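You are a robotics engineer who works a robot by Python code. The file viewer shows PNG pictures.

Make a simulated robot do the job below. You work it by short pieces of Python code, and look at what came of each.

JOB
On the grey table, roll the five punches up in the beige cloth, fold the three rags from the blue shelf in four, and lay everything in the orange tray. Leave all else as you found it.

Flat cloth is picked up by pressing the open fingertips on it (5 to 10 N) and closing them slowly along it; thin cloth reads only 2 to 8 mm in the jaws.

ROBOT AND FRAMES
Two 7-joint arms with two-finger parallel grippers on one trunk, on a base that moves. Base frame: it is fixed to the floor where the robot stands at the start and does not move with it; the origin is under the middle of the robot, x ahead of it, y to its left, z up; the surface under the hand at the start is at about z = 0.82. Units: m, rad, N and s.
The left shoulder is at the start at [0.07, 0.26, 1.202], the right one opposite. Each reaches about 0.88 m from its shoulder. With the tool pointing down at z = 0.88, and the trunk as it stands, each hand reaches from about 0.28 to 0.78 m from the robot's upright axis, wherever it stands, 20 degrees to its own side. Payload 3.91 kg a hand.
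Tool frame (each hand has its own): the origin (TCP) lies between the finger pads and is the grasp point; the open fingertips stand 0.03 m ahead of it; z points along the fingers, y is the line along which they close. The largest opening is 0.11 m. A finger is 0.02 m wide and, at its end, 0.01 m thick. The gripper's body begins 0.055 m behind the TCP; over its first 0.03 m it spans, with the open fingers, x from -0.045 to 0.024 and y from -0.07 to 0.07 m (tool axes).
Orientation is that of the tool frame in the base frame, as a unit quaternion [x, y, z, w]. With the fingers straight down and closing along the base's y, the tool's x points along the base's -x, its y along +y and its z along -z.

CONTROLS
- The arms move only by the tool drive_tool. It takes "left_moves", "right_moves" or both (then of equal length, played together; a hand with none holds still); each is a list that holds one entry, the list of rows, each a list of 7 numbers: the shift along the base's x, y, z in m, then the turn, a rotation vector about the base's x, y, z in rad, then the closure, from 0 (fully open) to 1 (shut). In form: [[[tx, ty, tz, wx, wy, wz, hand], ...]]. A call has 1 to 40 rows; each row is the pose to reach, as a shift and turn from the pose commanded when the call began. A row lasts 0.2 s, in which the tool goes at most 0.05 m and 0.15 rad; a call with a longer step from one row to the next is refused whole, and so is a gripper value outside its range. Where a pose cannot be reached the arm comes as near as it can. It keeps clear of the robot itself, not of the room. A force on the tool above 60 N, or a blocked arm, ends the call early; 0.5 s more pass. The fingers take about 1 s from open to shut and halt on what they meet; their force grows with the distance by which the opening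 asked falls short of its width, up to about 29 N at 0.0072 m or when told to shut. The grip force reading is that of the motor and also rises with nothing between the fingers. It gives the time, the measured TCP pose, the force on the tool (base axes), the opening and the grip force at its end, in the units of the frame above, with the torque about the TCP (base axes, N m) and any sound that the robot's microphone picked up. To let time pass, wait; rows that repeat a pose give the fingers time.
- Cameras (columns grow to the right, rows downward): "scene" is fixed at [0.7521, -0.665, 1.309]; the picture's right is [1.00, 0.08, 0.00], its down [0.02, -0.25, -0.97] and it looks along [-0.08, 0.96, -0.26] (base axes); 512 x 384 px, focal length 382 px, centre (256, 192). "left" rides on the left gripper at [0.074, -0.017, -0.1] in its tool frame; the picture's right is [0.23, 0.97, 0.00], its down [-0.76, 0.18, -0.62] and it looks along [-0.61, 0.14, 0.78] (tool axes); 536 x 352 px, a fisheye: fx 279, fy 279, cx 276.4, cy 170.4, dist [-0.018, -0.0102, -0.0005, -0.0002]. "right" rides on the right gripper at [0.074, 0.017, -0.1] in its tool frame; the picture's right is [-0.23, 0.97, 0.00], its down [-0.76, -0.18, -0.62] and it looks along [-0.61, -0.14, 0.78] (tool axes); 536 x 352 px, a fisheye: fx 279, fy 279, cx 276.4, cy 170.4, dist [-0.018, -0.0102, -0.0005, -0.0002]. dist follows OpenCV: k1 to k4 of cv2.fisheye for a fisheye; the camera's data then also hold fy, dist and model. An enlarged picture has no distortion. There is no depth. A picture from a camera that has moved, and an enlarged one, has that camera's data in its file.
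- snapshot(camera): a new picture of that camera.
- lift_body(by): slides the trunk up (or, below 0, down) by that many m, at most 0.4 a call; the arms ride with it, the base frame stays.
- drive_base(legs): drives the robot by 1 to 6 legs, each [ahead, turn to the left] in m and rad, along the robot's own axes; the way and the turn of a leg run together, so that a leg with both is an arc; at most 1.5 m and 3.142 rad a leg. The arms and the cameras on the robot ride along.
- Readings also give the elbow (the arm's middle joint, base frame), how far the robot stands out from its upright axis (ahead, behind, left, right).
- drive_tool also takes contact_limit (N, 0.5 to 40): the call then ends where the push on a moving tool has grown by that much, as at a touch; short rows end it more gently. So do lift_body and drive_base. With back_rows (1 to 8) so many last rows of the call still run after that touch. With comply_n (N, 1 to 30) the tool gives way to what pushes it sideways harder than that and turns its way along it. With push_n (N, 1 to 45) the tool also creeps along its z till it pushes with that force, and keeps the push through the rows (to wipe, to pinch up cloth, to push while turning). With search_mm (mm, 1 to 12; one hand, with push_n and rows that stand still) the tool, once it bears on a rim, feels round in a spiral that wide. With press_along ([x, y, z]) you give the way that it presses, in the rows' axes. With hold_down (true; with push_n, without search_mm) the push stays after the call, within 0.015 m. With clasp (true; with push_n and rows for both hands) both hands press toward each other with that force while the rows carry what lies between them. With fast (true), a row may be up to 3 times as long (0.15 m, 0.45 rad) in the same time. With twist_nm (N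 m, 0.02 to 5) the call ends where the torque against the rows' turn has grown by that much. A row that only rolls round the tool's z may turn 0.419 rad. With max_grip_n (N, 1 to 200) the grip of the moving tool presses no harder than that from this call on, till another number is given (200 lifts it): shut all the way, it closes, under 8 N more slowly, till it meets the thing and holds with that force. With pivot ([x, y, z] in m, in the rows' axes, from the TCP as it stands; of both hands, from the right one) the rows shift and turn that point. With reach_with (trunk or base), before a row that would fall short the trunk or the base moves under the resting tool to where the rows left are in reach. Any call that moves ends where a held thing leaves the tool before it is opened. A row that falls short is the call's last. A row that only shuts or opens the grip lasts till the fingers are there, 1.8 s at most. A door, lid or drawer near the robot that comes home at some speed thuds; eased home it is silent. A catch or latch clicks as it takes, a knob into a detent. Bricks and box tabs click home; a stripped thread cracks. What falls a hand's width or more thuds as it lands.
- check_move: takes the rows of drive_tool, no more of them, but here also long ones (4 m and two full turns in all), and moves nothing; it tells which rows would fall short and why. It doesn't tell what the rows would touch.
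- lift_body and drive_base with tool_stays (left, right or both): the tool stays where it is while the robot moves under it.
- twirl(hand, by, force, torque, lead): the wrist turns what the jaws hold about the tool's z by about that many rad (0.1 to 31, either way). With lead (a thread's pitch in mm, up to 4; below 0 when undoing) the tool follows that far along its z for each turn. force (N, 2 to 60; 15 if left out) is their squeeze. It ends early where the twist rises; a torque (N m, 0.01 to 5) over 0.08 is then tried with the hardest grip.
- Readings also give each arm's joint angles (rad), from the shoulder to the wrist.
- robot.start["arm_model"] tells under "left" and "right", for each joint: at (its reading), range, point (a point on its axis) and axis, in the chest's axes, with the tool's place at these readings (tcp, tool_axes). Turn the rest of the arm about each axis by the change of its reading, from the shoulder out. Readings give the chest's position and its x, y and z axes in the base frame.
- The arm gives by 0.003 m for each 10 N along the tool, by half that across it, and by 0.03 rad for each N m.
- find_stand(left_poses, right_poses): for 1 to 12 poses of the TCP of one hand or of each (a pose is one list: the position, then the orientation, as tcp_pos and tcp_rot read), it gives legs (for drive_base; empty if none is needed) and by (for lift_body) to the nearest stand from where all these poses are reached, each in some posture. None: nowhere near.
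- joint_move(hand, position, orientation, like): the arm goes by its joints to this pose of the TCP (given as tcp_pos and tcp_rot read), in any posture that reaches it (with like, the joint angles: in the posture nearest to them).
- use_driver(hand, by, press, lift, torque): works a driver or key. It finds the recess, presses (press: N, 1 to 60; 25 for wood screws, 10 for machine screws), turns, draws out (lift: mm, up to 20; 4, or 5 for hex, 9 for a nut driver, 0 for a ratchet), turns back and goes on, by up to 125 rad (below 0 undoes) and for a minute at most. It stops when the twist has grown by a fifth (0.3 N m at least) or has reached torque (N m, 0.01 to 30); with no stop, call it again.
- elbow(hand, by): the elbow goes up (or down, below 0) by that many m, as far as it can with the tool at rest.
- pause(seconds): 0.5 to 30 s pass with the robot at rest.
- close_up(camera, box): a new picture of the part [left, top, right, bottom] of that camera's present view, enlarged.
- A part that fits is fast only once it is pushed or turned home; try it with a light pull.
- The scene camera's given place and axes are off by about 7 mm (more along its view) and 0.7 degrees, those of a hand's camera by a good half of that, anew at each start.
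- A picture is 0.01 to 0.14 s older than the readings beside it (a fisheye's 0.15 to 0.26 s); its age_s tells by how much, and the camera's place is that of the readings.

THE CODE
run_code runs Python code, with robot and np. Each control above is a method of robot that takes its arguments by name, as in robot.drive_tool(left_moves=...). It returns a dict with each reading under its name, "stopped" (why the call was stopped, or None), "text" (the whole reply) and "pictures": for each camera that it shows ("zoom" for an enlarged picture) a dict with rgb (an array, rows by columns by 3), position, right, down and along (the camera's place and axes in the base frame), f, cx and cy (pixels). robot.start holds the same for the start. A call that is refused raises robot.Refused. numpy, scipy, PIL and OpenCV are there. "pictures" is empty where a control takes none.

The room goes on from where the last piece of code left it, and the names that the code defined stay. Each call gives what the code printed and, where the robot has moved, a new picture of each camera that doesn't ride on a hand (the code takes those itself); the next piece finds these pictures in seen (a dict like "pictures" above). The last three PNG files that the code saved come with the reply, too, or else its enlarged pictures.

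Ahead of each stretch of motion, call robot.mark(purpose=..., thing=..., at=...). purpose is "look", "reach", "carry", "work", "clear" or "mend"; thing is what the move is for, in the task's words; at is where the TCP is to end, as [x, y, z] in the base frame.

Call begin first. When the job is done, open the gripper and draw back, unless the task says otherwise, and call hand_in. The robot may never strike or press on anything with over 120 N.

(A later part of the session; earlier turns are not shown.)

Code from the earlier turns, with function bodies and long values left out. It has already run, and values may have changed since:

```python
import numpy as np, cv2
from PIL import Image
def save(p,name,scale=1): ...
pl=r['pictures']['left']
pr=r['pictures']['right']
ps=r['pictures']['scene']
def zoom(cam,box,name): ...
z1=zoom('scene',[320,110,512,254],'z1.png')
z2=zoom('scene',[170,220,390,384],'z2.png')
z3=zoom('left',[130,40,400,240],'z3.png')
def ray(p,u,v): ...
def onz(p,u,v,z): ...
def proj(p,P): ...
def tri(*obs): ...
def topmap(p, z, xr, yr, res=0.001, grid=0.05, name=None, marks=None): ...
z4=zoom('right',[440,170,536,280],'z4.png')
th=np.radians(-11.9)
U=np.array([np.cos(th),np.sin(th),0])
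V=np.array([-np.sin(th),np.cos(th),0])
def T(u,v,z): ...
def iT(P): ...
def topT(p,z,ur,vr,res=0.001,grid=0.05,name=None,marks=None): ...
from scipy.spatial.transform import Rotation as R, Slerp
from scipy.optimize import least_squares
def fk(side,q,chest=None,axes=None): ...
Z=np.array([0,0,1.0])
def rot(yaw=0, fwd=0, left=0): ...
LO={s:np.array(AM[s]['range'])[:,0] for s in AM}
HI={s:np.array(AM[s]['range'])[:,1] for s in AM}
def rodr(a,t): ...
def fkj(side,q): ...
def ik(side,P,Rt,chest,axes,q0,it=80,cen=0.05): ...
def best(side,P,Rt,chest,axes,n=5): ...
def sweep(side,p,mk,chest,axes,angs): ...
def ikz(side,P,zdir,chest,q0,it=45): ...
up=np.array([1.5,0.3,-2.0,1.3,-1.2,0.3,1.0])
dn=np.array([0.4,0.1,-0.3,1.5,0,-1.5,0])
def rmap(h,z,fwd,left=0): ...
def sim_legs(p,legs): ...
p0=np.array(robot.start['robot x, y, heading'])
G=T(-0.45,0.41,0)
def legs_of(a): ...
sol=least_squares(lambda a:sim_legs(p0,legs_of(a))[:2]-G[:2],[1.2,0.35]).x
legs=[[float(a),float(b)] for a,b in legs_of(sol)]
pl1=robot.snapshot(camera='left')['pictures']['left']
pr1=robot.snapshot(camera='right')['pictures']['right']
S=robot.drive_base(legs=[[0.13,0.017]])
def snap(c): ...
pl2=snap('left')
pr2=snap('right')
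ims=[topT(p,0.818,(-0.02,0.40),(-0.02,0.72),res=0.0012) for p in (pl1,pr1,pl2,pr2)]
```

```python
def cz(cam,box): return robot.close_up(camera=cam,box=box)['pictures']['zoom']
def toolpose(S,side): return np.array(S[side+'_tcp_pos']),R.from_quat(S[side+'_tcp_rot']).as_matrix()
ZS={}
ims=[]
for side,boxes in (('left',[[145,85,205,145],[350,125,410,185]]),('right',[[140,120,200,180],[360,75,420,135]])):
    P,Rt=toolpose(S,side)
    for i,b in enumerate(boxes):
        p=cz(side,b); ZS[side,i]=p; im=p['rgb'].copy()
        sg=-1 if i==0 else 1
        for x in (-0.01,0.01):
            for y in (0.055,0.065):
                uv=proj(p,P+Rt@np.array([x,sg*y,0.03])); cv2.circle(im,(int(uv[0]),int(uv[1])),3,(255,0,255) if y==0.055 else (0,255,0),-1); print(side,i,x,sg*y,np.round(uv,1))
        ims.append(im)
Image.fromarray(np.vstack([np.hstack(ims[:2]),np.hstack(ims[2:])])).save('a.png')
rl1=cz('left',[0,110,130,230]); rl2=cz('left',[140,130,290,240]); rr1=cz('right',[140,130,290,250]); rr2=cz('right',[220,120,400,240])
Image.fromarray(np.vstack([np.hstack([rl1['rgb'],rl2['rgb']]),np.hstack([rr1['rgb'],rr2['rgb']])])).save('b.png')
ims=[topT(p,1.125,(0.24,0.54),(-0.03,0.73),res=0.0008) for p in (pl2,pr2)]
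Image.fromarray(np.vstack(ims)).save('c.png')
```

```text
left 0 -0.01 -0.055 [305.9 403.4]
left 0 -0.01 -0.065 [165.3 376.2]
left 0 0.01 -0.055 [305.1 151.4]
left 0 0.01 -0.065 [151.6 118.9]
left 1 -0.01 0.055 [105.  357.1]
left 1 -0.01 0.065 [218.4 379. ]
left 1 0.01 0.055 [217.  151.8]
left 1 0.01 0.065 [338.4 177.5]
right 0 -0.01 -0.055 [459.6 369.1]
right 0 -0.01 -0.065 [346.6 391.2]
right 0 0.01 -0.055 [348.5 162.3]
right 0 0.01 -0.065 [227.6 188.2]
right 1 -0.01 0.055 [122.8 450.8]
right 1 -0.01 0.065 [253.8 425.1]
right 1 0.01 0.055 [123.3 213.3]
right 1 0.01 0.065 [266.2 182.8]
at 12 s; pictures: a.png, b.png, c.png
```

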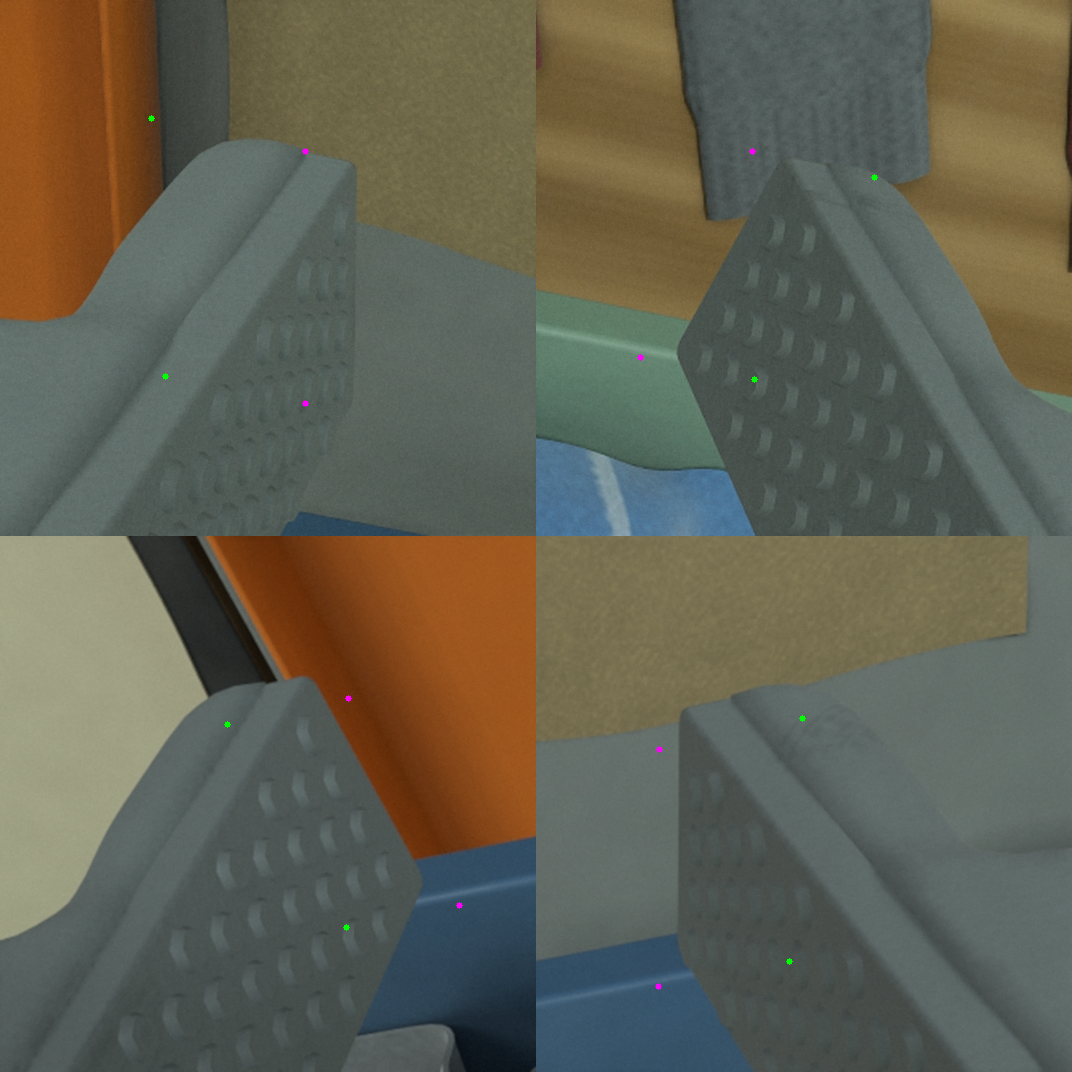

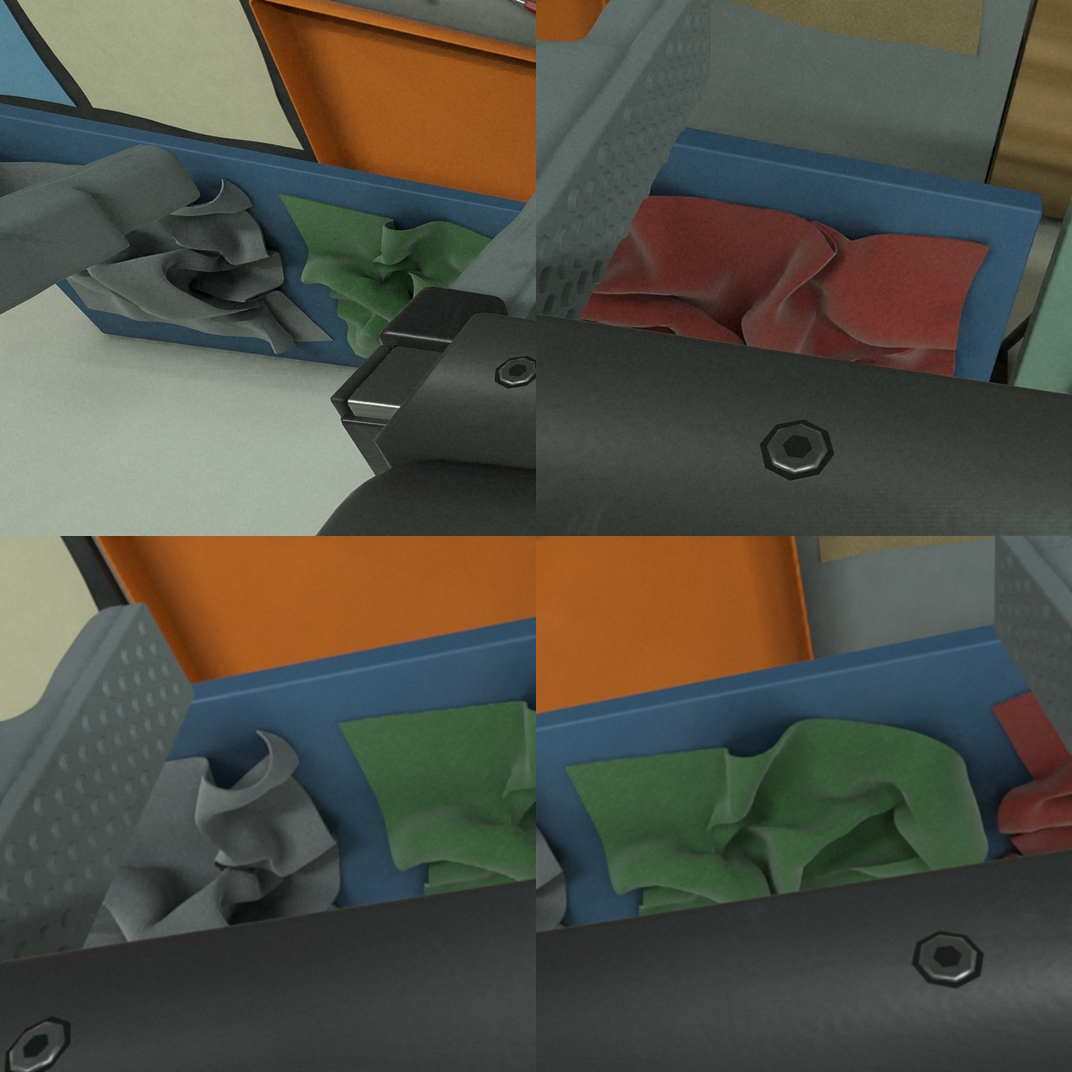

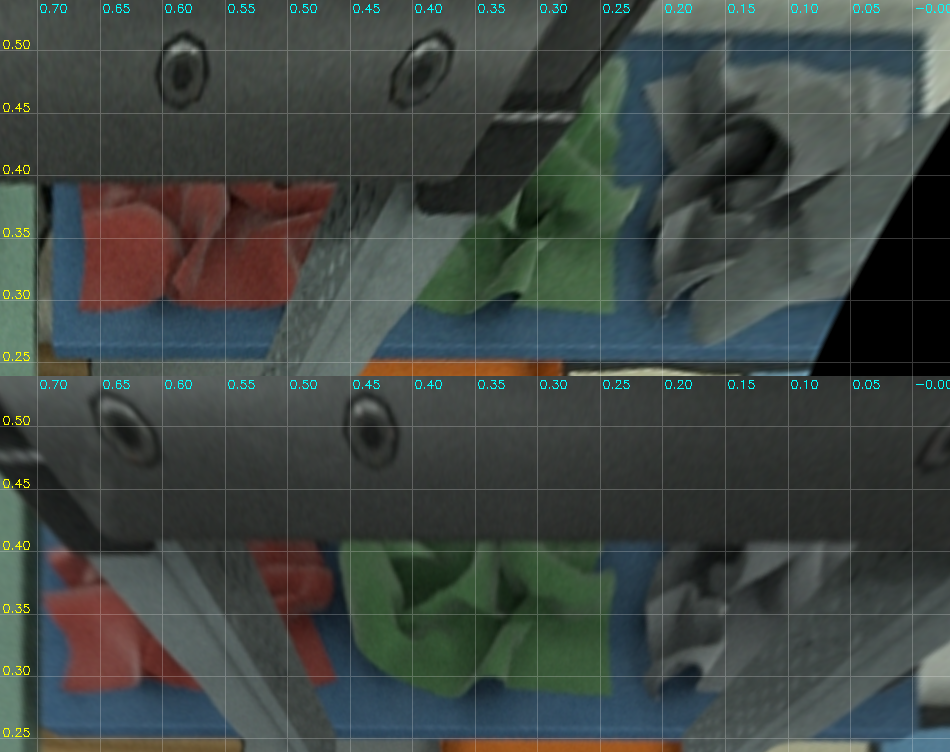

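```python
CAL={'left':np.zeros(6),'right':np.zeros(6),'scene':np.zeros(6)}
def cal(p,cam,c=None):
    c=CAL[cam] if c is None else c
    M=np.stack([p['right'],p['down'],p['along']],1); u_,_,vt=np.linalg.svd(M); M=u_@vt
    q=dict(p); q['position']=p['position']+M@c[3:]; M2=M@R.from_rotvec(c[:3]).as_matrix()
    q['right'],q['down'],q['along']=M2[:,0],M2[:,1],M2[:,2]; return q
def patch(p,c,half=0.06,res=0.0006):
    a=np.arange(half,-half-1e-9,-res); A,B=np.meshgrid(a,a,indexing='ij'); P=c+A[...,None]*U+B[...,None]*V
    uv=proj(p,P).astype(np.float32); ok=(uv[...,0]>1)&(uv[...,0]<p['rgb'].shape[1]-2)&(uv[...,1]>1)&(uv[...,1]<p['rgb'].shape[0]-2)
    return cv2.remap(p['rgb'],uv[...,0],uv[...,1],cv2.INTER_CUBIC),P,ok
def handle(p,c,half=0.065):
    im,P,ok=patch(p,c,half); f=im.astype(float)
    red=(f[...,0]-f[...,1])/(f.sum(-1)+30); org=(f[...,1]-f[...,2])/(f.sum(-1)+30)
    m=((red>0.10)&(org<0.06)).astype(np.uint8); n,lab,st,cen=cv2.connectedComponentsWithStats(m)
    if n<2: return None
    cands=[i for i in range(1,n) if st[i,4]>1200]
    if not cands: return None
    i=min(cands,key=lambda i:np.linalg.norm(cen[i]-m.shape[0]/2)); mk=lab==i
    if not ok[cv2.dilate(mk.astype(np.uint8),np.ones((9,9)))>0].all(): return None
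    pts=P[mk]; mu=pts.mean(0); w,vv=np.linalg.eigh(np.cov((pts-mu)[:,:2].T)); d=np.r_[vv[:,1],0]
    return mu,d,np.sqrt(12*w[1]),np.sqrt(12*w[0])
H0={1:(0.072,0.315),2:(0.193,0.35),3:(0.165,0.19),4:(0.095,0.112),5:(0.125,0.063)}
views=[('left',pl),('right',pr),('left',pl1),('right',pr1),('left',pl2),('right',pr2),('scene',z2)]
OBS=[]
for k,(u_,v_) in H0.items():
    for i,(cam,p) in enumerate(views):
        h=handle(p,T(u_,v_,0.818))
        if h is None: continue
        ok=0.078<h[2]<0.098
        print(k,i,np.round(iT(h[0]),4),round(h[2],3),round(h[3],4),round(np.degrees(np.arctan2(h[1]@V,h[1]@U))%180,1),ok)
        if ok: OBS.append((('h',k),cam,p,proj(p,h[0]),0.4 if cam!='scene' else 1.0))
```

```text
1 0 [0.0733 0.3169 0.818 ] 0.081 0.0148 116.1 True
1 1 [0.0643 0.3233 0.818 ] 0.081 0.0144 115.5 True
1 2 [0.0733 0.313  0.818 ] 0.085 0.0124 115.6 True
1 3 [0.0638 0.3179 0.818 ] 0.083 0.013 116.2 True
1 6 [0.0703 0.323  0.818 ] 0.086 0.0136 114.7 True
2 0 [0.1995 0.3523 0.818 ] 0.081 0.0154 79.3 True
2 2 [0.1986 0.3473 0.818 ] 0.078 0.0151 79.7 True
2 3 [0.1903 0.3511 0.818 ] 0.082 0.0141 78.9 True
2 4 [0.1957 0.347  0.818 ] 0.083 0.014 79.6 True
2 5 [0.1871 0.3507 0.818 ] 0.083 0.0142 79.0 True
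2 6 [0.1999 0.3523 0.818 ] 0.088 0.0166 82.1 True
3 0 [0.1711 0.1914 0.818 ] 0.083 0.0127 2.5 True
3 1 [0.1618 0.1952 0.818 ] 0.082 0.0135 3.2 True
3 2 [0.1696 0.1872 0.818 ] 0.081 0.0163 2.0 True
3 3 [0.1609 0.1907 0.818 ] 0.082 0.0137 2.6 True
3 4 [0.1662 0.1859 0.818 ] 0.082 0.0164 2.1 True
3 5 [0.1578 0.1893 0.818 ] 0.082 0.0138 3.1 True
3 6 [0.1679 0.1906 0.818 ] 0.085 0.0228 1.5 True
4 0 [0.087  0.1144 0.818 ] 0.059 0.0121 180.0 False
4 1 [0.0933 0.116  0.818 ] 0.084 0.0137 177.0 True
4 2 [0.1012 0.1087 0.818 ] 0.084 0.0167 176.1 True
4 3 [0.0927 0.1115 0.818 ] 0.084 0.0141 176.9 True
4 5 [0.089  0.1102 0.818 ] 0.083 0.0141 177.0 True
4 6 [0.0981 0.1131 0.818 ] 0.086 0.0215 175.1 True
5 0 [0.0878 0.1144 0.818 ] 0.057 0.0121 0.1 False
5 1 [0.1218 0.0682 0.818 ] 0.082 0.0133 176.0 True
5 2 [0.1307 0.061  0.818 ] 0.081 0.0172 175.3 True
5 3 [0.1212 0.0641 0.818 ] 0.081 0.0143 175.7 True
5 4 [0.1268 0.0599 0.818 ] 0.081 0.0173 175.3 True
5 5 [0.1189 0.0626 0.818 ] 0.081 0.0148 176.2 True
5 6 [0.1281 0.065  0.818 ] 0.087 0.0207 174.4 True
at 12 s; pictures: none, as the robot has not moved
```

```python
man={
'tnr':[('scene',z2,23,328),('left',z3,70,126),('right',pr,583/2,107/2),('left',pl1,108/2,49/2),('right',pr1,282/2,118/2),('right',pr2,241/2,27/2)],
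'cnr':[('scene',z2,203,110),('left',z3,335,261),('right',pr,897/2,155/2),('left',pl1,361/2,72/2),('right',pr1,626/2,37/2)],
'cnl':[('scene',z2,254,42),('right',pr,1014/2,179/2),('left',pl1,567/2,106/2),('right',pr1,836/2,17/2)],
'cfl':[('scene',z2,478,69),('left',z3,365,423),('left',pl1,514/2,318/2),('left',rl2,978-536,56),('right',ZS['right',1],1027-536,633-536)],
'gnr':[('left',rl1,279,194),('right',rr1,340,724-536),('right',rr2,566-536,767-536)],
'grl':[('left',rl1,222,179),('right',rr1,258,731-536)],
'red':[('left',rl2,990-536,245),('right',pr2,990/2,245/2),('right',z4,421,241)],
'shn':[('scene',z1,21,285),('right',pr2,205/2,357/2)],
'shf':[('scene',z1,91,110),('left',rl2,1041-536,208),('right',z4,461,220)],
}
OB=list(OBS)
for k,l in man.items():
    for cam,p,u_,v_ in l: OB.append((k,cam,p,np.array([u_,v_],float),max(0.8,p['f']/500)))
FT=[('left',0,0.01,-0.055,356,165),('left',0,-0.01,-0.055,353,412),('left',1,0.01,0.055,252,157),('left',1,-0.01,0.055,141,353),
    ('right',0,0.01,-0.055,310,139),('right',0,-0.01,-0.055,423,349),('right',1,0.01,0.055,144,174),('right',1,-0.01,0.055,143,416)]
S2=S
def BA(OB,extra=None,verbose=True):
    keys=sorted(set(o[0] for o in OB),key=str)
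    X0=[tri(*[(o[2],*o[3]) for o in OB if o[0]==k])[0] for k in keys]
    cams=['left','right','scene']
    def res(x):
        c={n:x[6*i:6*i+6] for i,n in enumerate(cams)}; X=x[18:].reshape(-1,3); r=[]
        for k,cam,p,uv,sg in OB: r+=list((proj(cal(p,cam,c[cam]),X[keys.index(k)])-uv)/sg)
        for side,i,a,b,u_,v_ in FT:
            P,Rt=toolpose(S2,side); r+=list((proj(cal(ZS[side,i],side,c[side]),P+Rt@np.array([a,b,0.03]))-[u_,v_])/5)
        for n in cams:
            f=1 if n=='scene' else 0.6; r+=list(c[n][:3]/(0.010*f))+list(c[n][3:]/(0.006*f))
        if extra: r+=extra(c,dict(zip(keys,X)))
        return np.array(r)
    o=least_squares(res,np.r_[np.zeros(18),np.ravel(X0)],loss='soft_l1',x_scale=0.01)
    for i,n in enumerate(cams): CAL[n]=o.x[6*i:6*i+6]; print(n,np.round(np.degrees(CAL[n][:3]),2),np.round(CAL[n][3:]*1000,1))
    X=dict(zip(keys,o.x[18:].reshape(-1,3)))
    if verbose:
        for k in keys: print(k,np.round(iT(X[k]),4))
    print('rms',np.sqrt(np.mean(o.fun**2)),np.round(np.sort(np.abs(o.fun))[-6:],1))
    return X
XB=BA(OB)
ims=[topT(cal(p,c),0.818,(-0.02,0.40),(-0.02,0.72),res=0.0012) for c,p in (('left',pl1),('right',pr1),('left',pl2),('scene',ps))]
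Image.fromarray(np.vstack([np.hstack(ims[:2]),np.hstack(ims[2:])])).save('a.png')
```

```text
left [-0.03 -0.01  0.1 ] [-3.1 -0.3 -1.3]
right [-0.46 -0.28 -0.17] [ 1.6 -0.1  5.9]
scene [ 0.07 -0.06 -0.76] [-5.4 -0.4 12.2]
('h', 1) [0.0691 0.314  0.827 ]
('h', 2) [0.1935 0.3474 0.8268]
('h', 3) [0.1645 0.1888 0.8263]
('h', 4) [0.0971 0.1111 0.8259]
('h', 5) [0.1259 0.0641 0.8257]
cfl [0.3544 0.6597 0.8206]
cnl [0.0356 0.6668 0.8185]
cnr [0.031  0.416  0.8207]
gnr [0.2839 0.2446 1.1335]
grl [0.2787 0.208  1.1341]
red [0.2846 0.6647 1.1348]
shf [0.2617 0.685  1.1289]
shn [0.2598 0.0054 1.1248]
tnr [ 0.0026 -0.0014  0.8147]
rms 0.5967456098992918 [1.4 1.5 1.5 1.6 1.8 2. ]
at 12 s; pictures: a.png
```

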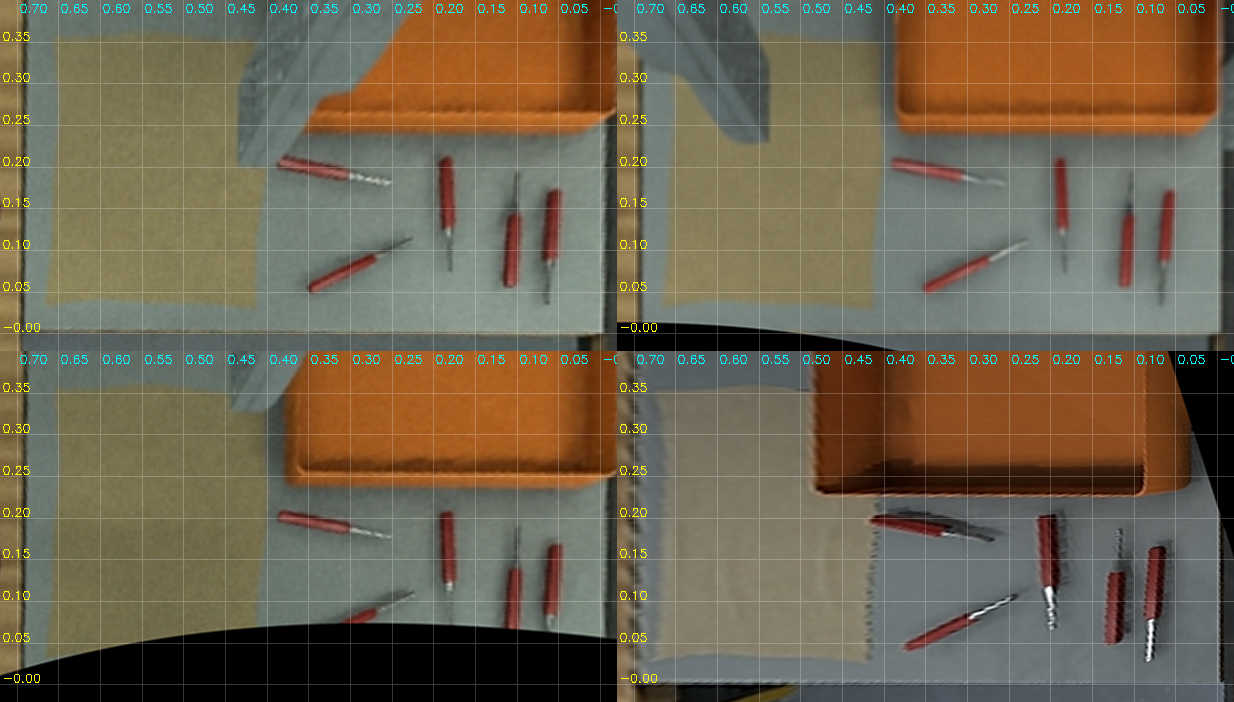

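```python
TZ=0.820
SIDES=('left','right')
CMD={s:None for s in SIDES}; GRIP={'left':0.0,'right':0.0}
def gw(w): return float(np.clip(1-w/0.11,0,1))
def cur(side):
    return CMD[side] if CMD[side] is not None else toolpose(S,side)
def traj(side,wps,v=0.042,w=0.135,smooth=2.0,start=None):
    """wps: dicts p (table frame TCP) / tip (table frame fingertips), R, g, optional v,w,n(rows), hold"""
    P0,R0_=cur(side) if start is None else start[:2]
    Ps=[P0]; Qs=[R.from_matrix(R0_)]; Gs=[GRIP[side] if start is None else start[2]]; ts=[0.0]
    for wp in wps:
        Q=R.from_matrix(wp['R']) if 'R' in wp else Qs[-1]
        P=T(*wp['p']) if 'p' in wp else (T(*wp['tip'])-0.03*Q.as_matrix()[:,2] if 'tip' in wp else Ps[-1])
        g=wp.get('g',Gs[-1])
        d=max(np.linalg.norm(P-Ps[-1])/wp.get('v',v),(Q*Qs[-1].inv()).magnitude()/wp.get('w',w),abs(g-Gs[-1])/0.2,wp.get('n',0),1e-3)
        Ps.append(P); Qs.append(Q); Gs.append(g); ts.append(ts[-1]+d)
    N=max(1,int(np.ceil(ts[-1]+smooth-1e-6))); sc=max((N-smooth),1e-3)/ts[-1]; ts=np.array(ts)*sc
    sl=Slerp(ts,R.concatenate(Qs)); Ps=np.array(Ps); out=[]
    for k in range(1,N+1):
        tt=np.clip(k-np.linspace(0,smooth,21),0,ts[-1])
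        P=np.stack([np.interp(tt,ts,Ps[:,i]) for i in range(3)],1).mean(0)
        out.append((P,sl(tt).mean().as_matrix(),float(np.interp(tt[10],ts,Gs))))
    out[-1]=(Ps[-1],Qs[-1].as_matrix(),Gs[-1])
    return out
def rows_of(side,tr):
    P0,R0_=cur(side)
    return [[*map(float,P-P0),*map(float,R.from_matrix(Q@R0_.T).as_rotvec()),float(np.clip(g,0,1))] for P,Q,g in tr]
def stretch(side,tr,n):
    P0,R0_=cur(side); full=[(P0,R0_,GRIP[side])]+tr; x=np.arange(len(full)); t=np.linspace(0,len(tr),n+1)[1:]
    sl=Slerp(x,R.from_matrix([f[1] for f in full])); Ps=np.array([f[0] for f in full]); G=[f[2] for f in full]
    return [(np.array([np.interp(a,x,Ps[:,i]) for i in range(3)]),sl(a).as_matrix(),float(np.interp(a,x,G))) for a in t]
def status(sides=SIDES):
    for s in sides:
        P,Q=toolpose(S,s); F=np.array(S[s+'_ft_force']); M=np.stack([U,V,Z])
        print(s,'tcp',np.round(iT(P),4),'tip',np.round(iT(P+0.03*Q[:,2]),4),'z',np.round(M@Q[:,2],2),'F',np.round(M@F,1),'w',S[s+'_gripper_width'],'gf',S[s+'_grip_force'],'q',np.round(S[s+'_joint angles'],2).tolist(),'elb',np.round(iT(S[s+'_elbow']),2))
def prep(L,Rr,pad):
    trs={s:t for s,t in (('left',L),('right',Rr)) if t}
    n=max(len(t) for t in trs.values())
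    for s in trs:
        if len(trs[s])<n: trs[s]=trs[s]+[trs[s][-1]]*(n-len(trs[s])) if pad else stretch(s,trs[s],n)
    return trs,n
def check(L=None,Rr=None,pad=False):
    trs,n=prep(L,Rr,pad); r=robot.check_move(**{s+'_moves':[rows_of(s,t[:40])] for s,t in trs.items()}); print(n,'rows:',r['text']); return r
def go(L=None,Rr=None,pad=False,quiet=False,**kw):
    global S
    trs,n=prep(L,Rr,pad); ok=True
    for a in range(0,n,40):
        S=robot.drive_tool(**{s+'_moves':[rows_of(s,t[a:a+40])] for s,t in trs.items()},**kw)
        for s,t in trs.items():
            P,Q,g=t[a:a+40][-1]; GRIP[s]=g; Pm,Qm=toolpose(S,s)
            e=np.linalg.norm(Pm-P); er=R.from_matrix(Qm@Q.T).magnitude()
            CMD[s]=None
            if not S['stopped'] and 'push_n' not in kw and e<0.008 and np.linalg.norm(S[s+'_ft_force'])>2.5: CMD[s]=(P,Q)
            if e>0.003 or er>0.03: print('  off',s,np.round(np.stack([U,V,Z])@(Pm-P),4),round(er,3))
        extra=[l for l in S['text'].split('\n') if not l.startswith(('t:','left_','right_','trunk travel','robot x','stands out','chest '))]
        if extra: print('  >>',extra)
        if S['stopped']: print('STOPPED',S['stopped']); ok=False; break
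    if not quiet: print('t',S['t'],n,'rows'); status(list(trs))
    return ok
def mark(purpose,thing,p): robot.mark(purpose=purpose,thing=thing,at=[float(x) for x in T(*p)])
def look(cam): return cal(snap(cam),cam)
def zl(cam,box): return cal(cz(cam,box),cam)
def zat(cam,p,half=40):
    q=look(cam); c=proj(q,T(*p)); H,W=q['rgb'].shape[:2]; hx=half*(4/3 if cam=='scene' else 1)
    cx=np.clip(c[0],hx,W-hx); cy=np.clip(c[1],half,H-half)
    return zl(cam,[int(cx-hx),int(cy-half),int(cx+hx),int(cy+half)])
def sheet(ps,name,cols=2):
    ims=[p['rgb'] if isinstance(p,dict) else p for p in ps]; h=max(i.shape[0] for i in ims); w=max(i.shape[1] for i in ims)
    rows=-(-len(ims)//cols); out=np.zeros((rows*h,cols*w,3),np.uint8)
    for k,i in enumerate(ims): out[k//cols*h:k//cols*h+i.shape[0],k%cols*w:k%cols*w+i.shape[1]]=i
    Image.fromarray(out).save(name)
PH={k:iT(XB['h',k]) for k in range(1,6)}
ANG={1:115.7,2:79.3,3:2.6,4:176.8,5:-4.4}   # direction pin -> handle end, table frame
def gp(k,off=0.015): return PH[k][:2]+off*np.array([np.cos(np.radians(ANG[k])),np.sin(np.radians(ANG[k]))])
def yawk(k): return ANG[k]-180
g=gp(4)
tr=traj('right',[dict(p=(0.08,0.16,1.05),R=rot(yawk(4)),g=gw(0.04)),dict(p=(g[0],g[1],0.95)),dict(p=(g[0],g[1],0.90),v=0.03)])
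r=check(Rr=tr); print(r.keys())
```

```text
15 rows: right hand would fall short: row 4, 5, 6, 7, 8, 9, 10, 11, 12, 13, 14, 15 (row 4: joint 5, 7 at its end (1 is at the shoulder); short by 0.014 m and 0.0 rad; another posture of the arm reaches the last pose; with reach_with the robot looks for a place from which the rows are in reach)
dict_keys(['stopped', 'text', 'right hand would fall short', 'pictures'])
at 12 s; pictures: scene
```

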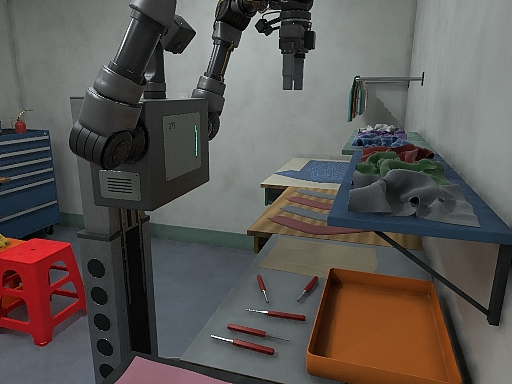

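```python
def ikS(side,p,Rt,q0=None,cen=0.05):
    q,ep,er,pts=ik(side,T(*p),Rt,np.array(S['chest position']),S['chest axes'],S[side+'_joint angles'] if q0 is None else q0,cen=cen)
    return q,ep,er,pts
def show(side,p,Rt,q0=None):
    q,ep,er,pts=ikS(side,p,Rt,q0); print(side,np.round(p,3),np.round(q,2),round(ep,4),round(er,3),'elb',np.round(iT(pts[3]),2),'j5',np.round(iT(pts[4]),2)); return q
q=None
for p,y in [((0.08,0.16,1.05),0),((0.082,0.112,0.852),-3),((0.082,0.112,0.852),90),((0.134,0.4975,0.852),90),((0.18,0.19,0.852),182),((0.14,0.063,0.852),176),((0.188,0.4975,0.852),90)]:
    q=show('right',p,rot(y),q)
q=None
for p,y in [((0.08,0.5,1.05),-60),((0.062,0.327,0.852),-64),((0.147,0.5725,0.852),-90),((0.196,0.362,0.852),-100)]:
    q=show('left',p,rot(y),q)
for mid in [dict(p=(0.09,0.25,1.0),R=rot(25),g=gw(0.04)),dict(p=(0.09,0.22,1.0),R=rot(10,20),g=gw(0.04))]:
    tr=traj('right',[mid,dict(p=(g[0],g[1],0.90),R=rot(yawk(4))),dict(p=(g[0],g[1],0.853))]); check(Rr=tr)
```

```text
right [0.08 0.16 1.05] [ 2.01  0.75 -1.73  2.24 -1.47  0.37  3.  ] 0.021 0.064 elb [ 0.02 -0.08  1.32] j5 [0.08 0.14 1.31]
right [0.082 0.112 0.852] [ 1.59  0.81 -1.96  2.18 -1.25 -0.2   2.96] 0.0 0.0 elb [ 0.03 -0.1   1.2 ] j5 [0.1  0.11 1.12]
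right [0.082 0.112 0.852] [ 1.61  0.8  -1.99  2.18 -1.23 -0.2   1.33] 0.0 0.0 elb [ 0.03 -0.1   1.2 ] j5 [0.1  0.11 1.12]
right [0.134 0.498 0.852] [ 1.59 -0.26 -1.94  1.38 -1.21  0.09  1.65] 0.0 0.0 elb [0.11 0.28 1.2 ] j5 [0.13 0.5  1.12]
right [0.18  0.19  0.852] [ 1.62  0.51 -1.98  1.79 -1.18 -0.04 -0.34] 0.0 0.0 elb [ 0.09 -0.01  1.21] j5 [0.18 0.19 1.12]
right [0.14  0.063 0.852] [ 1.61  0.86 -1.95  1.92 -1.23 -0.1  -0.47] 0.0 0.0 elb [ 0.01 -0.12  1.2 ] j5 [0.15 0.06 1.12]
right [0.188 0.498 0.852] [ 1.57 -0.29 -1.95  1.11 -1.22  0.17  1.43] 0.0 0.0 elb [0.1  0.29 1.19] j5 [0.17 0.5  1.12]
left [0.08 0.5  1.05] [ 2.13  0.23 -1.86  2.17 -1.13  0.36  2.46] 0.0 0.0 elb [0.07 0.73 1.39] j5 [0.05 0.51 1.31]
left [0.062 0.327 0.852] [ 1.59 -0.27 -1.91  1.64 -1.23 -0.01  2.36] 0.0 0.0 elb [0.1  0.54 1.2 ] j5 [0.06 0.33 1.12]
left [0.147 0.572 0.852] [ 1.63  0.37 -1.99  1.89 -1.17 -0.07  1.49] 0.0 0.0 elb [0.11 0.78 1.21] j5 [0.15 0.57 1.12]
left [0.196 0.362 0.852] [ 1.59 -0.2  -1.96  1.21 -1.2   0.15  1.26] 0.0 0.0 elb [0.11 0.57 1.2 ] j5 [0.18 0.36 1.12]
16 rows: every row is in reach
16 rows: right hand would fall short: row 4, 5, 6, 7, 8, 9, 10, 11, 12, 13, 14, 15, 16 (row 4: joint 5, 7 at its end (1 is at the shoulder); short by 0.03 m and 0.035 rad; another posture of the arm reaches the last pose; with reach_with the robot looks for a place from which the rows are in reach)
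at 12 s; pictures: scene
```

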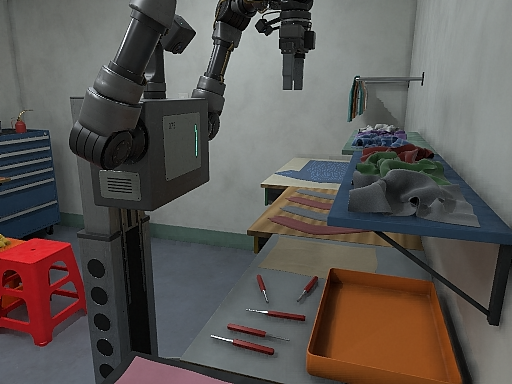

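```python
g=gp(4)
mark('reach','first punch',(g[0],g[1],0.853))
go(Rr=traj('right',[dict(p=(0.09,0.25,1.02),R=rot(25),g=gw(0.06)),dict(p=(g[0],g[1]+0.02,0.92),R=rot(yawk(4)),g=gw(0.04)),dict(p=(g[0],g[1],0.885),v=0.03)]))
pr3=look('right'); save(pr3,'r.png',2)
topT(pr3,0.826,(0.0,0.26),(0.0,0.26),res=0.0004,grid=0.02,name='a.png',marks=[PH[3],PH[4],PH[5]])
zs=zl('scene',[150,90,400,370]); save(zs,'z.png',2)
for k in (3,4,5):
    h=handle(pr3,T(*PH[k]))
    if h: print(k,np.round(iT(h[0]),4),np.round(PH[k],4),h[2:],np.degrees(np.arctan2(h[1]@V,h[1]@U)))
```

```text
off right [0.0073 0.096  0.0996] 0.326
  >> ['right hand out of reach, approached as far as the arm can: row 12 (row 12: joint 5, 7 at its end (1 is at the shoulder); short by 0.038 m and 0.122 rad)', "right joints allow a turn about the tool's z of: [0.0, -5.934]"]
t 15.0 16 rows
right tcp [0.0894 0.2079 0.9846] tip [0.0894 0.208  0.9546] z [-0.  0. -1.] F [-0.1 -0.2  0.3] w 0.0481 gf 0.1 q [1.79, 0.57, -1.67, 2.28, -1.46, 0.15, 3.01] elb [ 0.08 -0.03  1.27]
3 [0.1656 0.1888 0.8263] [0.1645 0.1888 0.8263] (np.float64(0.08328031907026985), np.float64(0.013052753799676407)) -177.18653261206495
4 [0.0982 0.1115 0.8259] [0.0971 0.1111 0.8259] (np.float64(0.08461613128368715), np.float64(0.013930522501630354)) 176.45996265948122
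5 [0.1271 0.0647 0.8257] [0.1259 0.0641 0.8257] (np.float64(0.08338635836381666), np.float64(0.014696951132207573)) 175.5343755025698
at 15 s; pictures: scene, r.png, a.png, z.png
```

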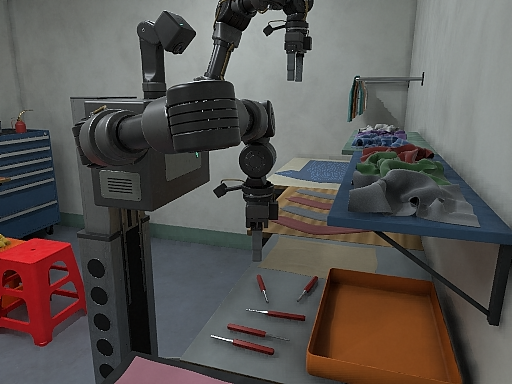

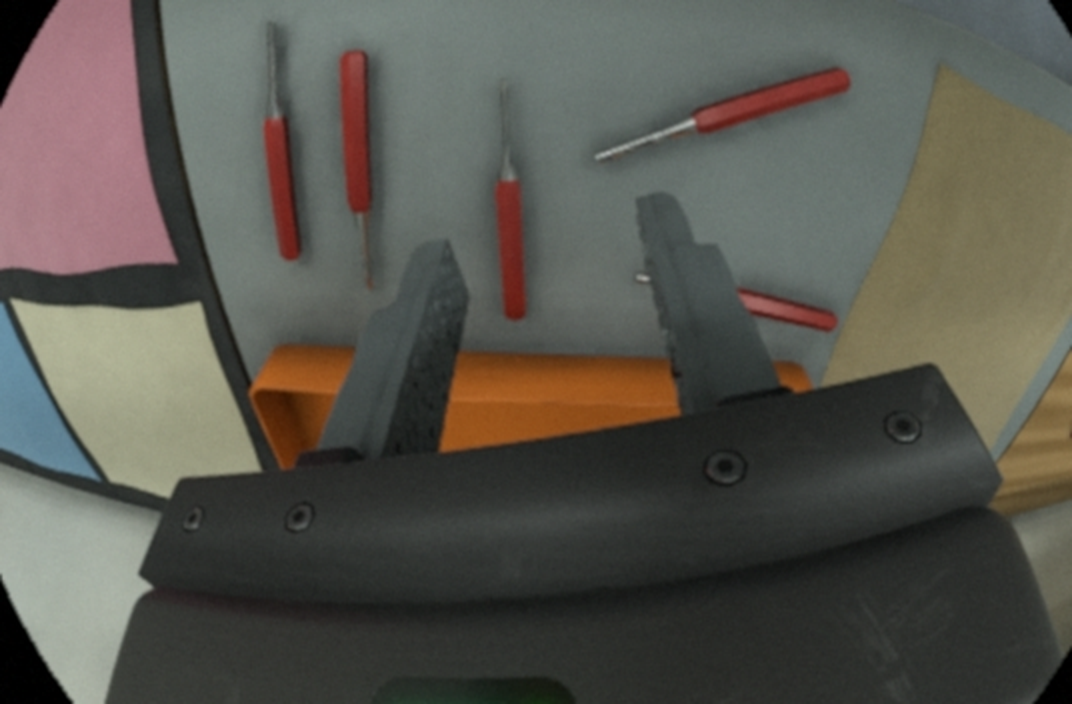

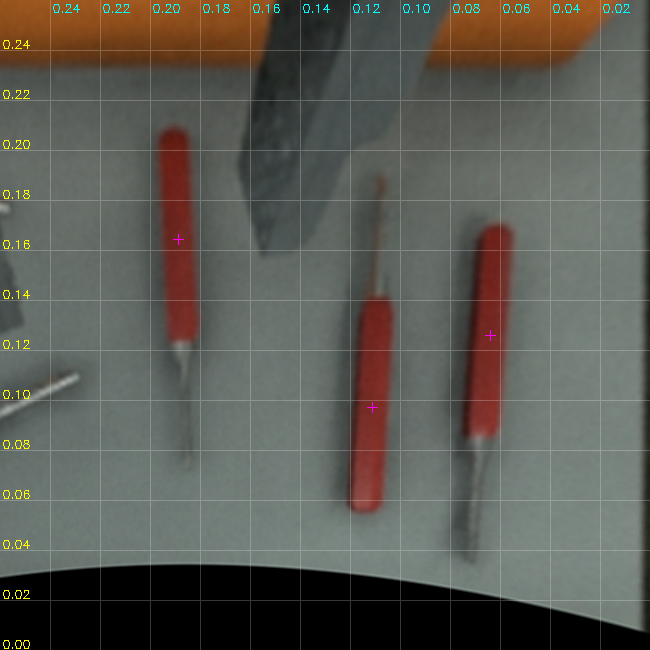

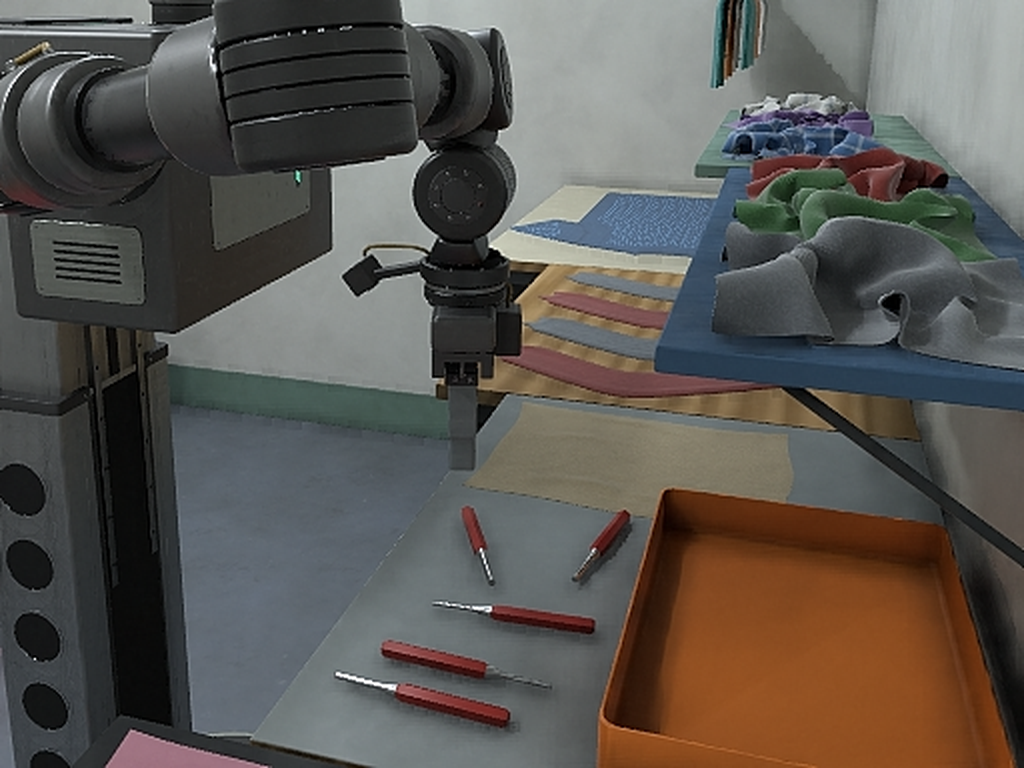

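```python
_go=go
def feas(L=None,Rr=None,pad=False):
    trs,n=prep(L,Rr,pad)
    if n>40:
        idx=np.unique(np.round(np.linspace(0,n-1,40)).astype(int)); trs={s:[t[i] for i in idx] for s,t in trs.items()}
    r=robot.check_move(**{s+'_moves':[rows_of(s,t)] for s,t in trs.items()})
    return 'every row is in reach' in r['text'],r['text']
def go(L=None,Rr=None,pad=False,force=False,**kw):
    ok,txt=feas(L,Rr,pad)
    if not ok and not force: raise RuntimeError('not moved: '+txt)
    if not _go(L,Rr,pad,**kw) and 'contact_limit' not in kw: raise RuntimeError('stopped: '+str(S['stopped']))
GRIP['right']=gw(S['right_gripper_width'])
for k in (3,4,5): PH[k]=PH[k]+np.array([0.001,0.0004,0])
g=gp(4)
for wps in ([dict(p=(0.088,0.16,0.90),R=rot(12),g=gw(0.036)),dict(p=(g[0],g[1],0.88),R=rot(yawk(4))),dict(p=(g[0],g[1],0.853),v=0.015)],
            [dict(p=(0.088,0.15,0.89),R=rot(20),g=gw(0.036)),dict(p=(g[0],g[1],0.875),R=rot(yawk(4))),dict(p=(g[0],g[1],0.853),v=0.015)]):
    tr=traj('right',wps); print(feas(Rr=tr))
```

```text
(True, 'every row is in reach')
(True, 'every row is in reach')
at 15 s; pictures: scene
```

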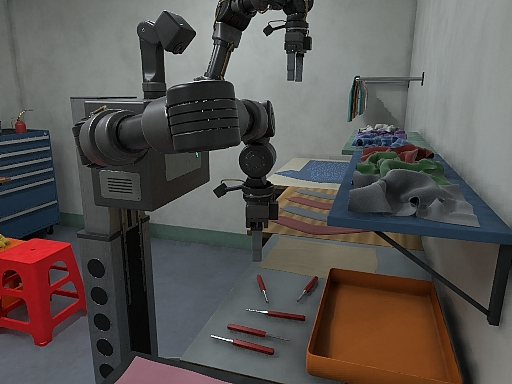

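```python
mark('reach','first punch',(g[0],g[1],0.853))
go(Rr=traj('right',[dict(p=(0.088,0.15,0.90),R=rot(12),g=gw(0.036)),dict(p=(g[0],g[1],0.88),R=rot(yawk(4)),v=0.03),dict(p=(g[0],g[1],0.8525),v=0.012)]))
pa=zat('right',(g[0],g[1],0.826),60); pb=zat('scene',(g[0],g[1],0.84),32)
if abs(S['right_ft_force'][2])<4:
    go(Rr=traj('right',[dict(g=1.0,n=4)],smooth=0))
pc=zat('right',(g[0],g[1],0.826),60)
sheet([pa,pc,pb],'a.png')
```

```text
>> ["right joints allow a turn about the tool's z of: [0.0, -5.934]"]
t 17.1 9 rows
right tcp [0.083  0.1125 0.8522] tip [0.0829 0.1126 0.8222] z [-0.  0. -1.] F [0.1 0.1 0.2] w 0.0357 gf 0.1 q [1.68, 0.78, -2.1, 2.18, -1.15, -0.18, 2.97] elb [ 0.04 -0.09  1.22]
  >> ["right joints allow a turn about the tool's z of: [0.0, -5.934]"]
t 18.8 4 rows
right tcp [0.0833 0.1123 0.8519] tip [0.0832 0.1123 0.8219] z [-0.  0. -1.] F [0.  0.3 0.3] w 0.013 gf 28.6 q [1.68, 0.78, -2.1, 2.18, -1.15, -0.18, 2.96] elb [ 0.04 -0.09  1.22]
at 19 s; pictures: scene, a.png
```

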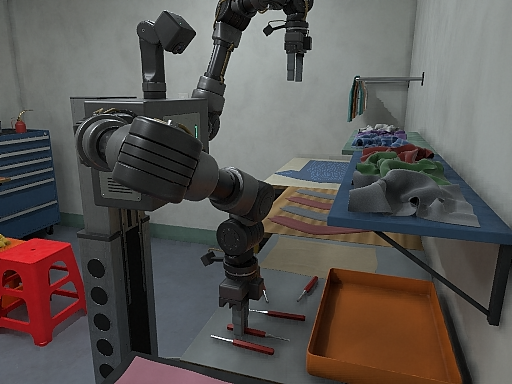

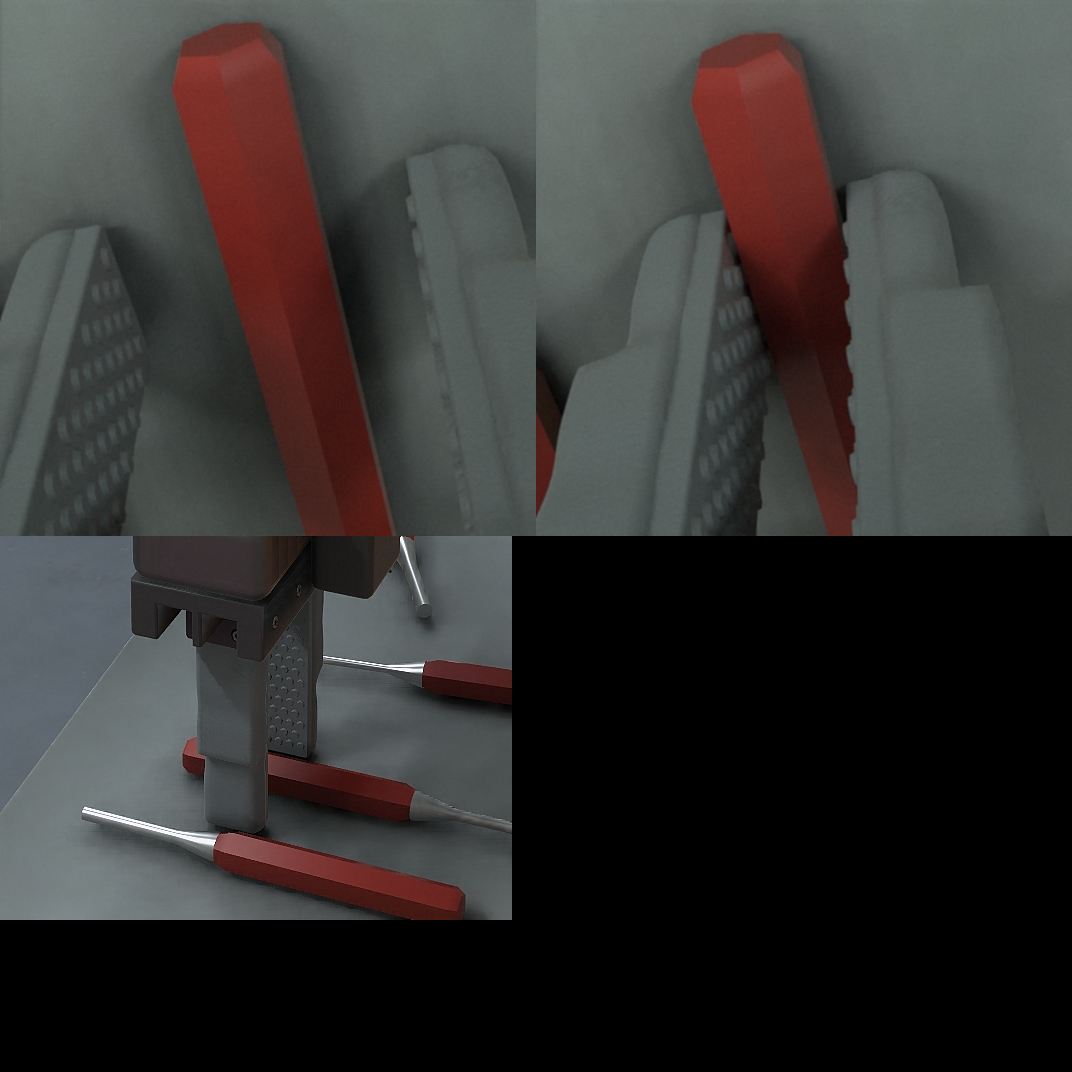

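```python
CY=88.7
def vc(u): return 0.5415-0.028*(u-0.033)
def slotR(u): return (u-0.001,vc(u)-0.0375)
s1=slotR(0.187)
mark('carry','first punch to the beige cloth',(*s1,0.854))
go(Rr=traj('right',[dict(p=(0.088,0.125,0.885),R=rot(3),v=0.025),dict(p=(0.12,0.30,0.905),R=rot(50)),dict(p=(s1[0]-0.004,s1[1]-0.01,0.89),R=rot(CY)),dict(p=(*s1,0.868),v=0.02),dict(p=(*s1,0.8545),v=0.01)]))
pr4=look('right'); pb=zat('scene',(0.16,0.5,0.95),70)
sheet([pr4,pb],'a.png')
```

```text
>> ["right joints allow a turn about the tool's z of: [1.571, -4.712]"]
t 22.9 18 rows
right tcp [0.1855 0.4995 0.8547] tip [0.1856 0.4995 0.8247] z [ 0.  0. -1.] F [-0.2 -0.2 -0.7] w 0.013 gf 29.1 q [1.64, -0.31, -2.06, 1.18, -1.11, 0.25, 1.56] elb [0.1  0.29 1.21]
at 23 s; pictures: scene, a.png
```

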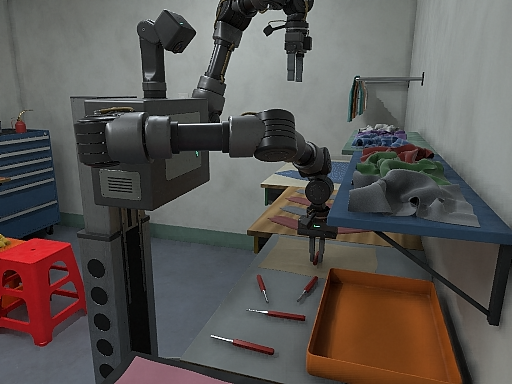

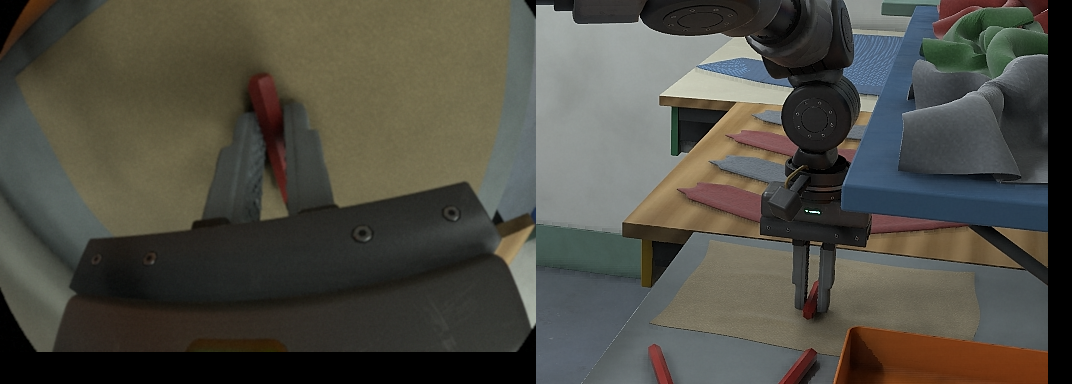

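```python
go(Rr=traj('right',[dict(p=(*s1,0.853),n=1),dict(g=gw(0.021),n=3)],smooth=0))
g=gp(3)
mark('reach','second punch',(g[0],g[1],0.852))
go(Rr=traj('right',[dict(p=(s1[0]-0.002,s1[1],0.885),v=0.02),dict(p=(0.16,0.34,0.90),R=rot(135),g=gw(0.036)),dict(p=(g[0],g[1],0.88),R=rot(182.7)),dict(p=(g[0],g[1],0.852),v=0.012)]))
pa=look('right')
go(Rr=traj('right',[dict(g=1.0,n=3)],smooth=0))
pb=zat('scene',(0.16,0.5,0.83),32)
sheet([pa,pb],'a.png')
```

```text
>> ["right joints allow a turn about the tool's z of: [1.571, -4.712]"]
t 24.1 4 rows
right tcp [0.1858 0.4994 0.8527] tip [0.1859 0.4995 0.8227] z [ 0.  0. -1.] F [0.  0.  0.3] w 0.021 gf 0.1 q [1.63, -0.31, -2.07, 1.17, -1.11, 0.25, 1.55] elb [0.1  0.3  1.21]
  >> ["right joints allow a turn about the tool's z of: [3.316, -2.793]"]
t 28.2 19 rows
right tcp [0.1808 0.1899 0.8517] tip [0.1807 0.1897 0.8217] z [-0.   -0.01 -1.  ] F [-0.1 -0.   0.3] w 0.0361 gf 0.0 q [1.76, 0.44, -2.22, 1.82, -0.99, 0.03, -0.29] elb [0.1  0.01 1.25]
  >> ["right joints allow a turn about the tool's z of: [3.316, -2.793]"]
t 29.8 3 rows
right tcp [0.181  0.19   0.8527] tip [0.1809 0.1898 0.8227] z [-0.   -0.01 -1.  ] F [-0.2  0.2  0.8] w 0.013 gf 28.9 q [1.76, 0.44, -2.22, 1.82, -0.99, 0.04, -0.29] elb [0.1  0.01 1.25]
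at 30 s; pictures: scene, a.png
```

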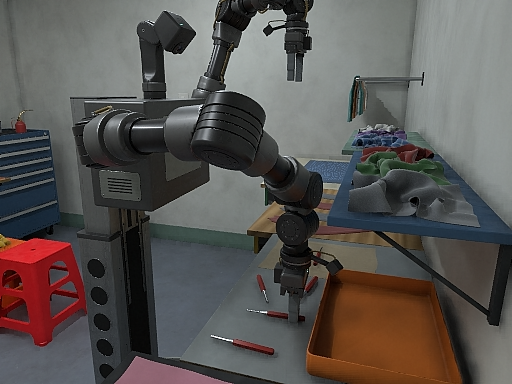

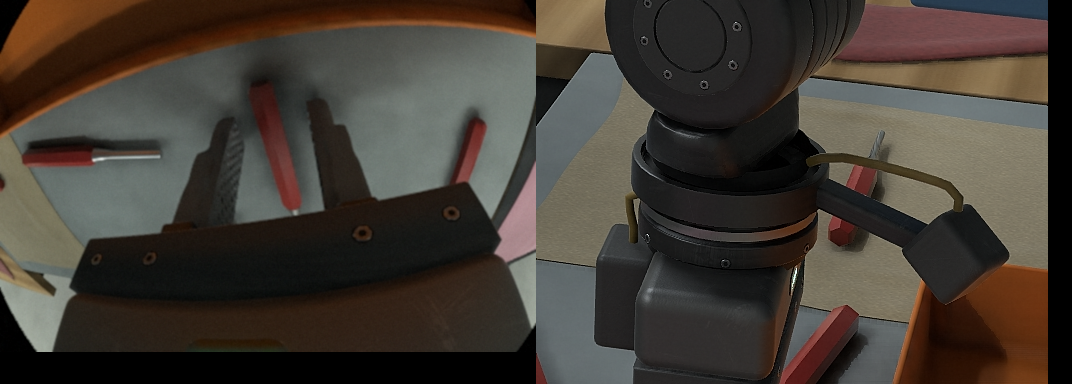

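```python
s2=slotR(0.159)
mark('carry','second punch to the beige cloth',(*s2,0.853))
go(Rr=traj('right',[dict(p=(0.176,0.20,0.885),v=0.025),dict(p=(0.16,0.34,0.90),R=rot(135)),dict(p=(s2[0],s2[1]-0.008,0.885),R=rot(CY)),dict(p=(*s2,0.869),v=0.02)]))
pr5=look('right')
topT(pr5,0.828,(0.08,0.26),(0.40,0.60),res=0.0003,grid=0.01,name='a.png')
h=handle(pr5,T(0.187,0.515,0.828),0.05); print(np.round(iT(h[0]),4),h[2:],np.degrees(np.arctan2(h[1]@V,h[1]@U)))
```

```text
>> ["right joints allow a turn about the tool's z of: [1.396, -4.887]"]
t 33.6 17 rows
right tcp [0.1584 0.5003 0.8683] tip [0.1586 0.5001 0.8383] z [ 0.   -0.01 -1.  ] F [-0.2 -0.  -0.5] w 0.013 gf 29.2 q [1.64, -0.28, -1.96, 1.3, -1.2, 0.17, 1.61] elb [0.1  0.28 1.21]
[0.1633 0.5137 0.828 ] (np.float64(0.07555366285102033), np.float64(0.010996646680886141)) 85.12199362369994
at 34 s; pictures: scene, a.png
```

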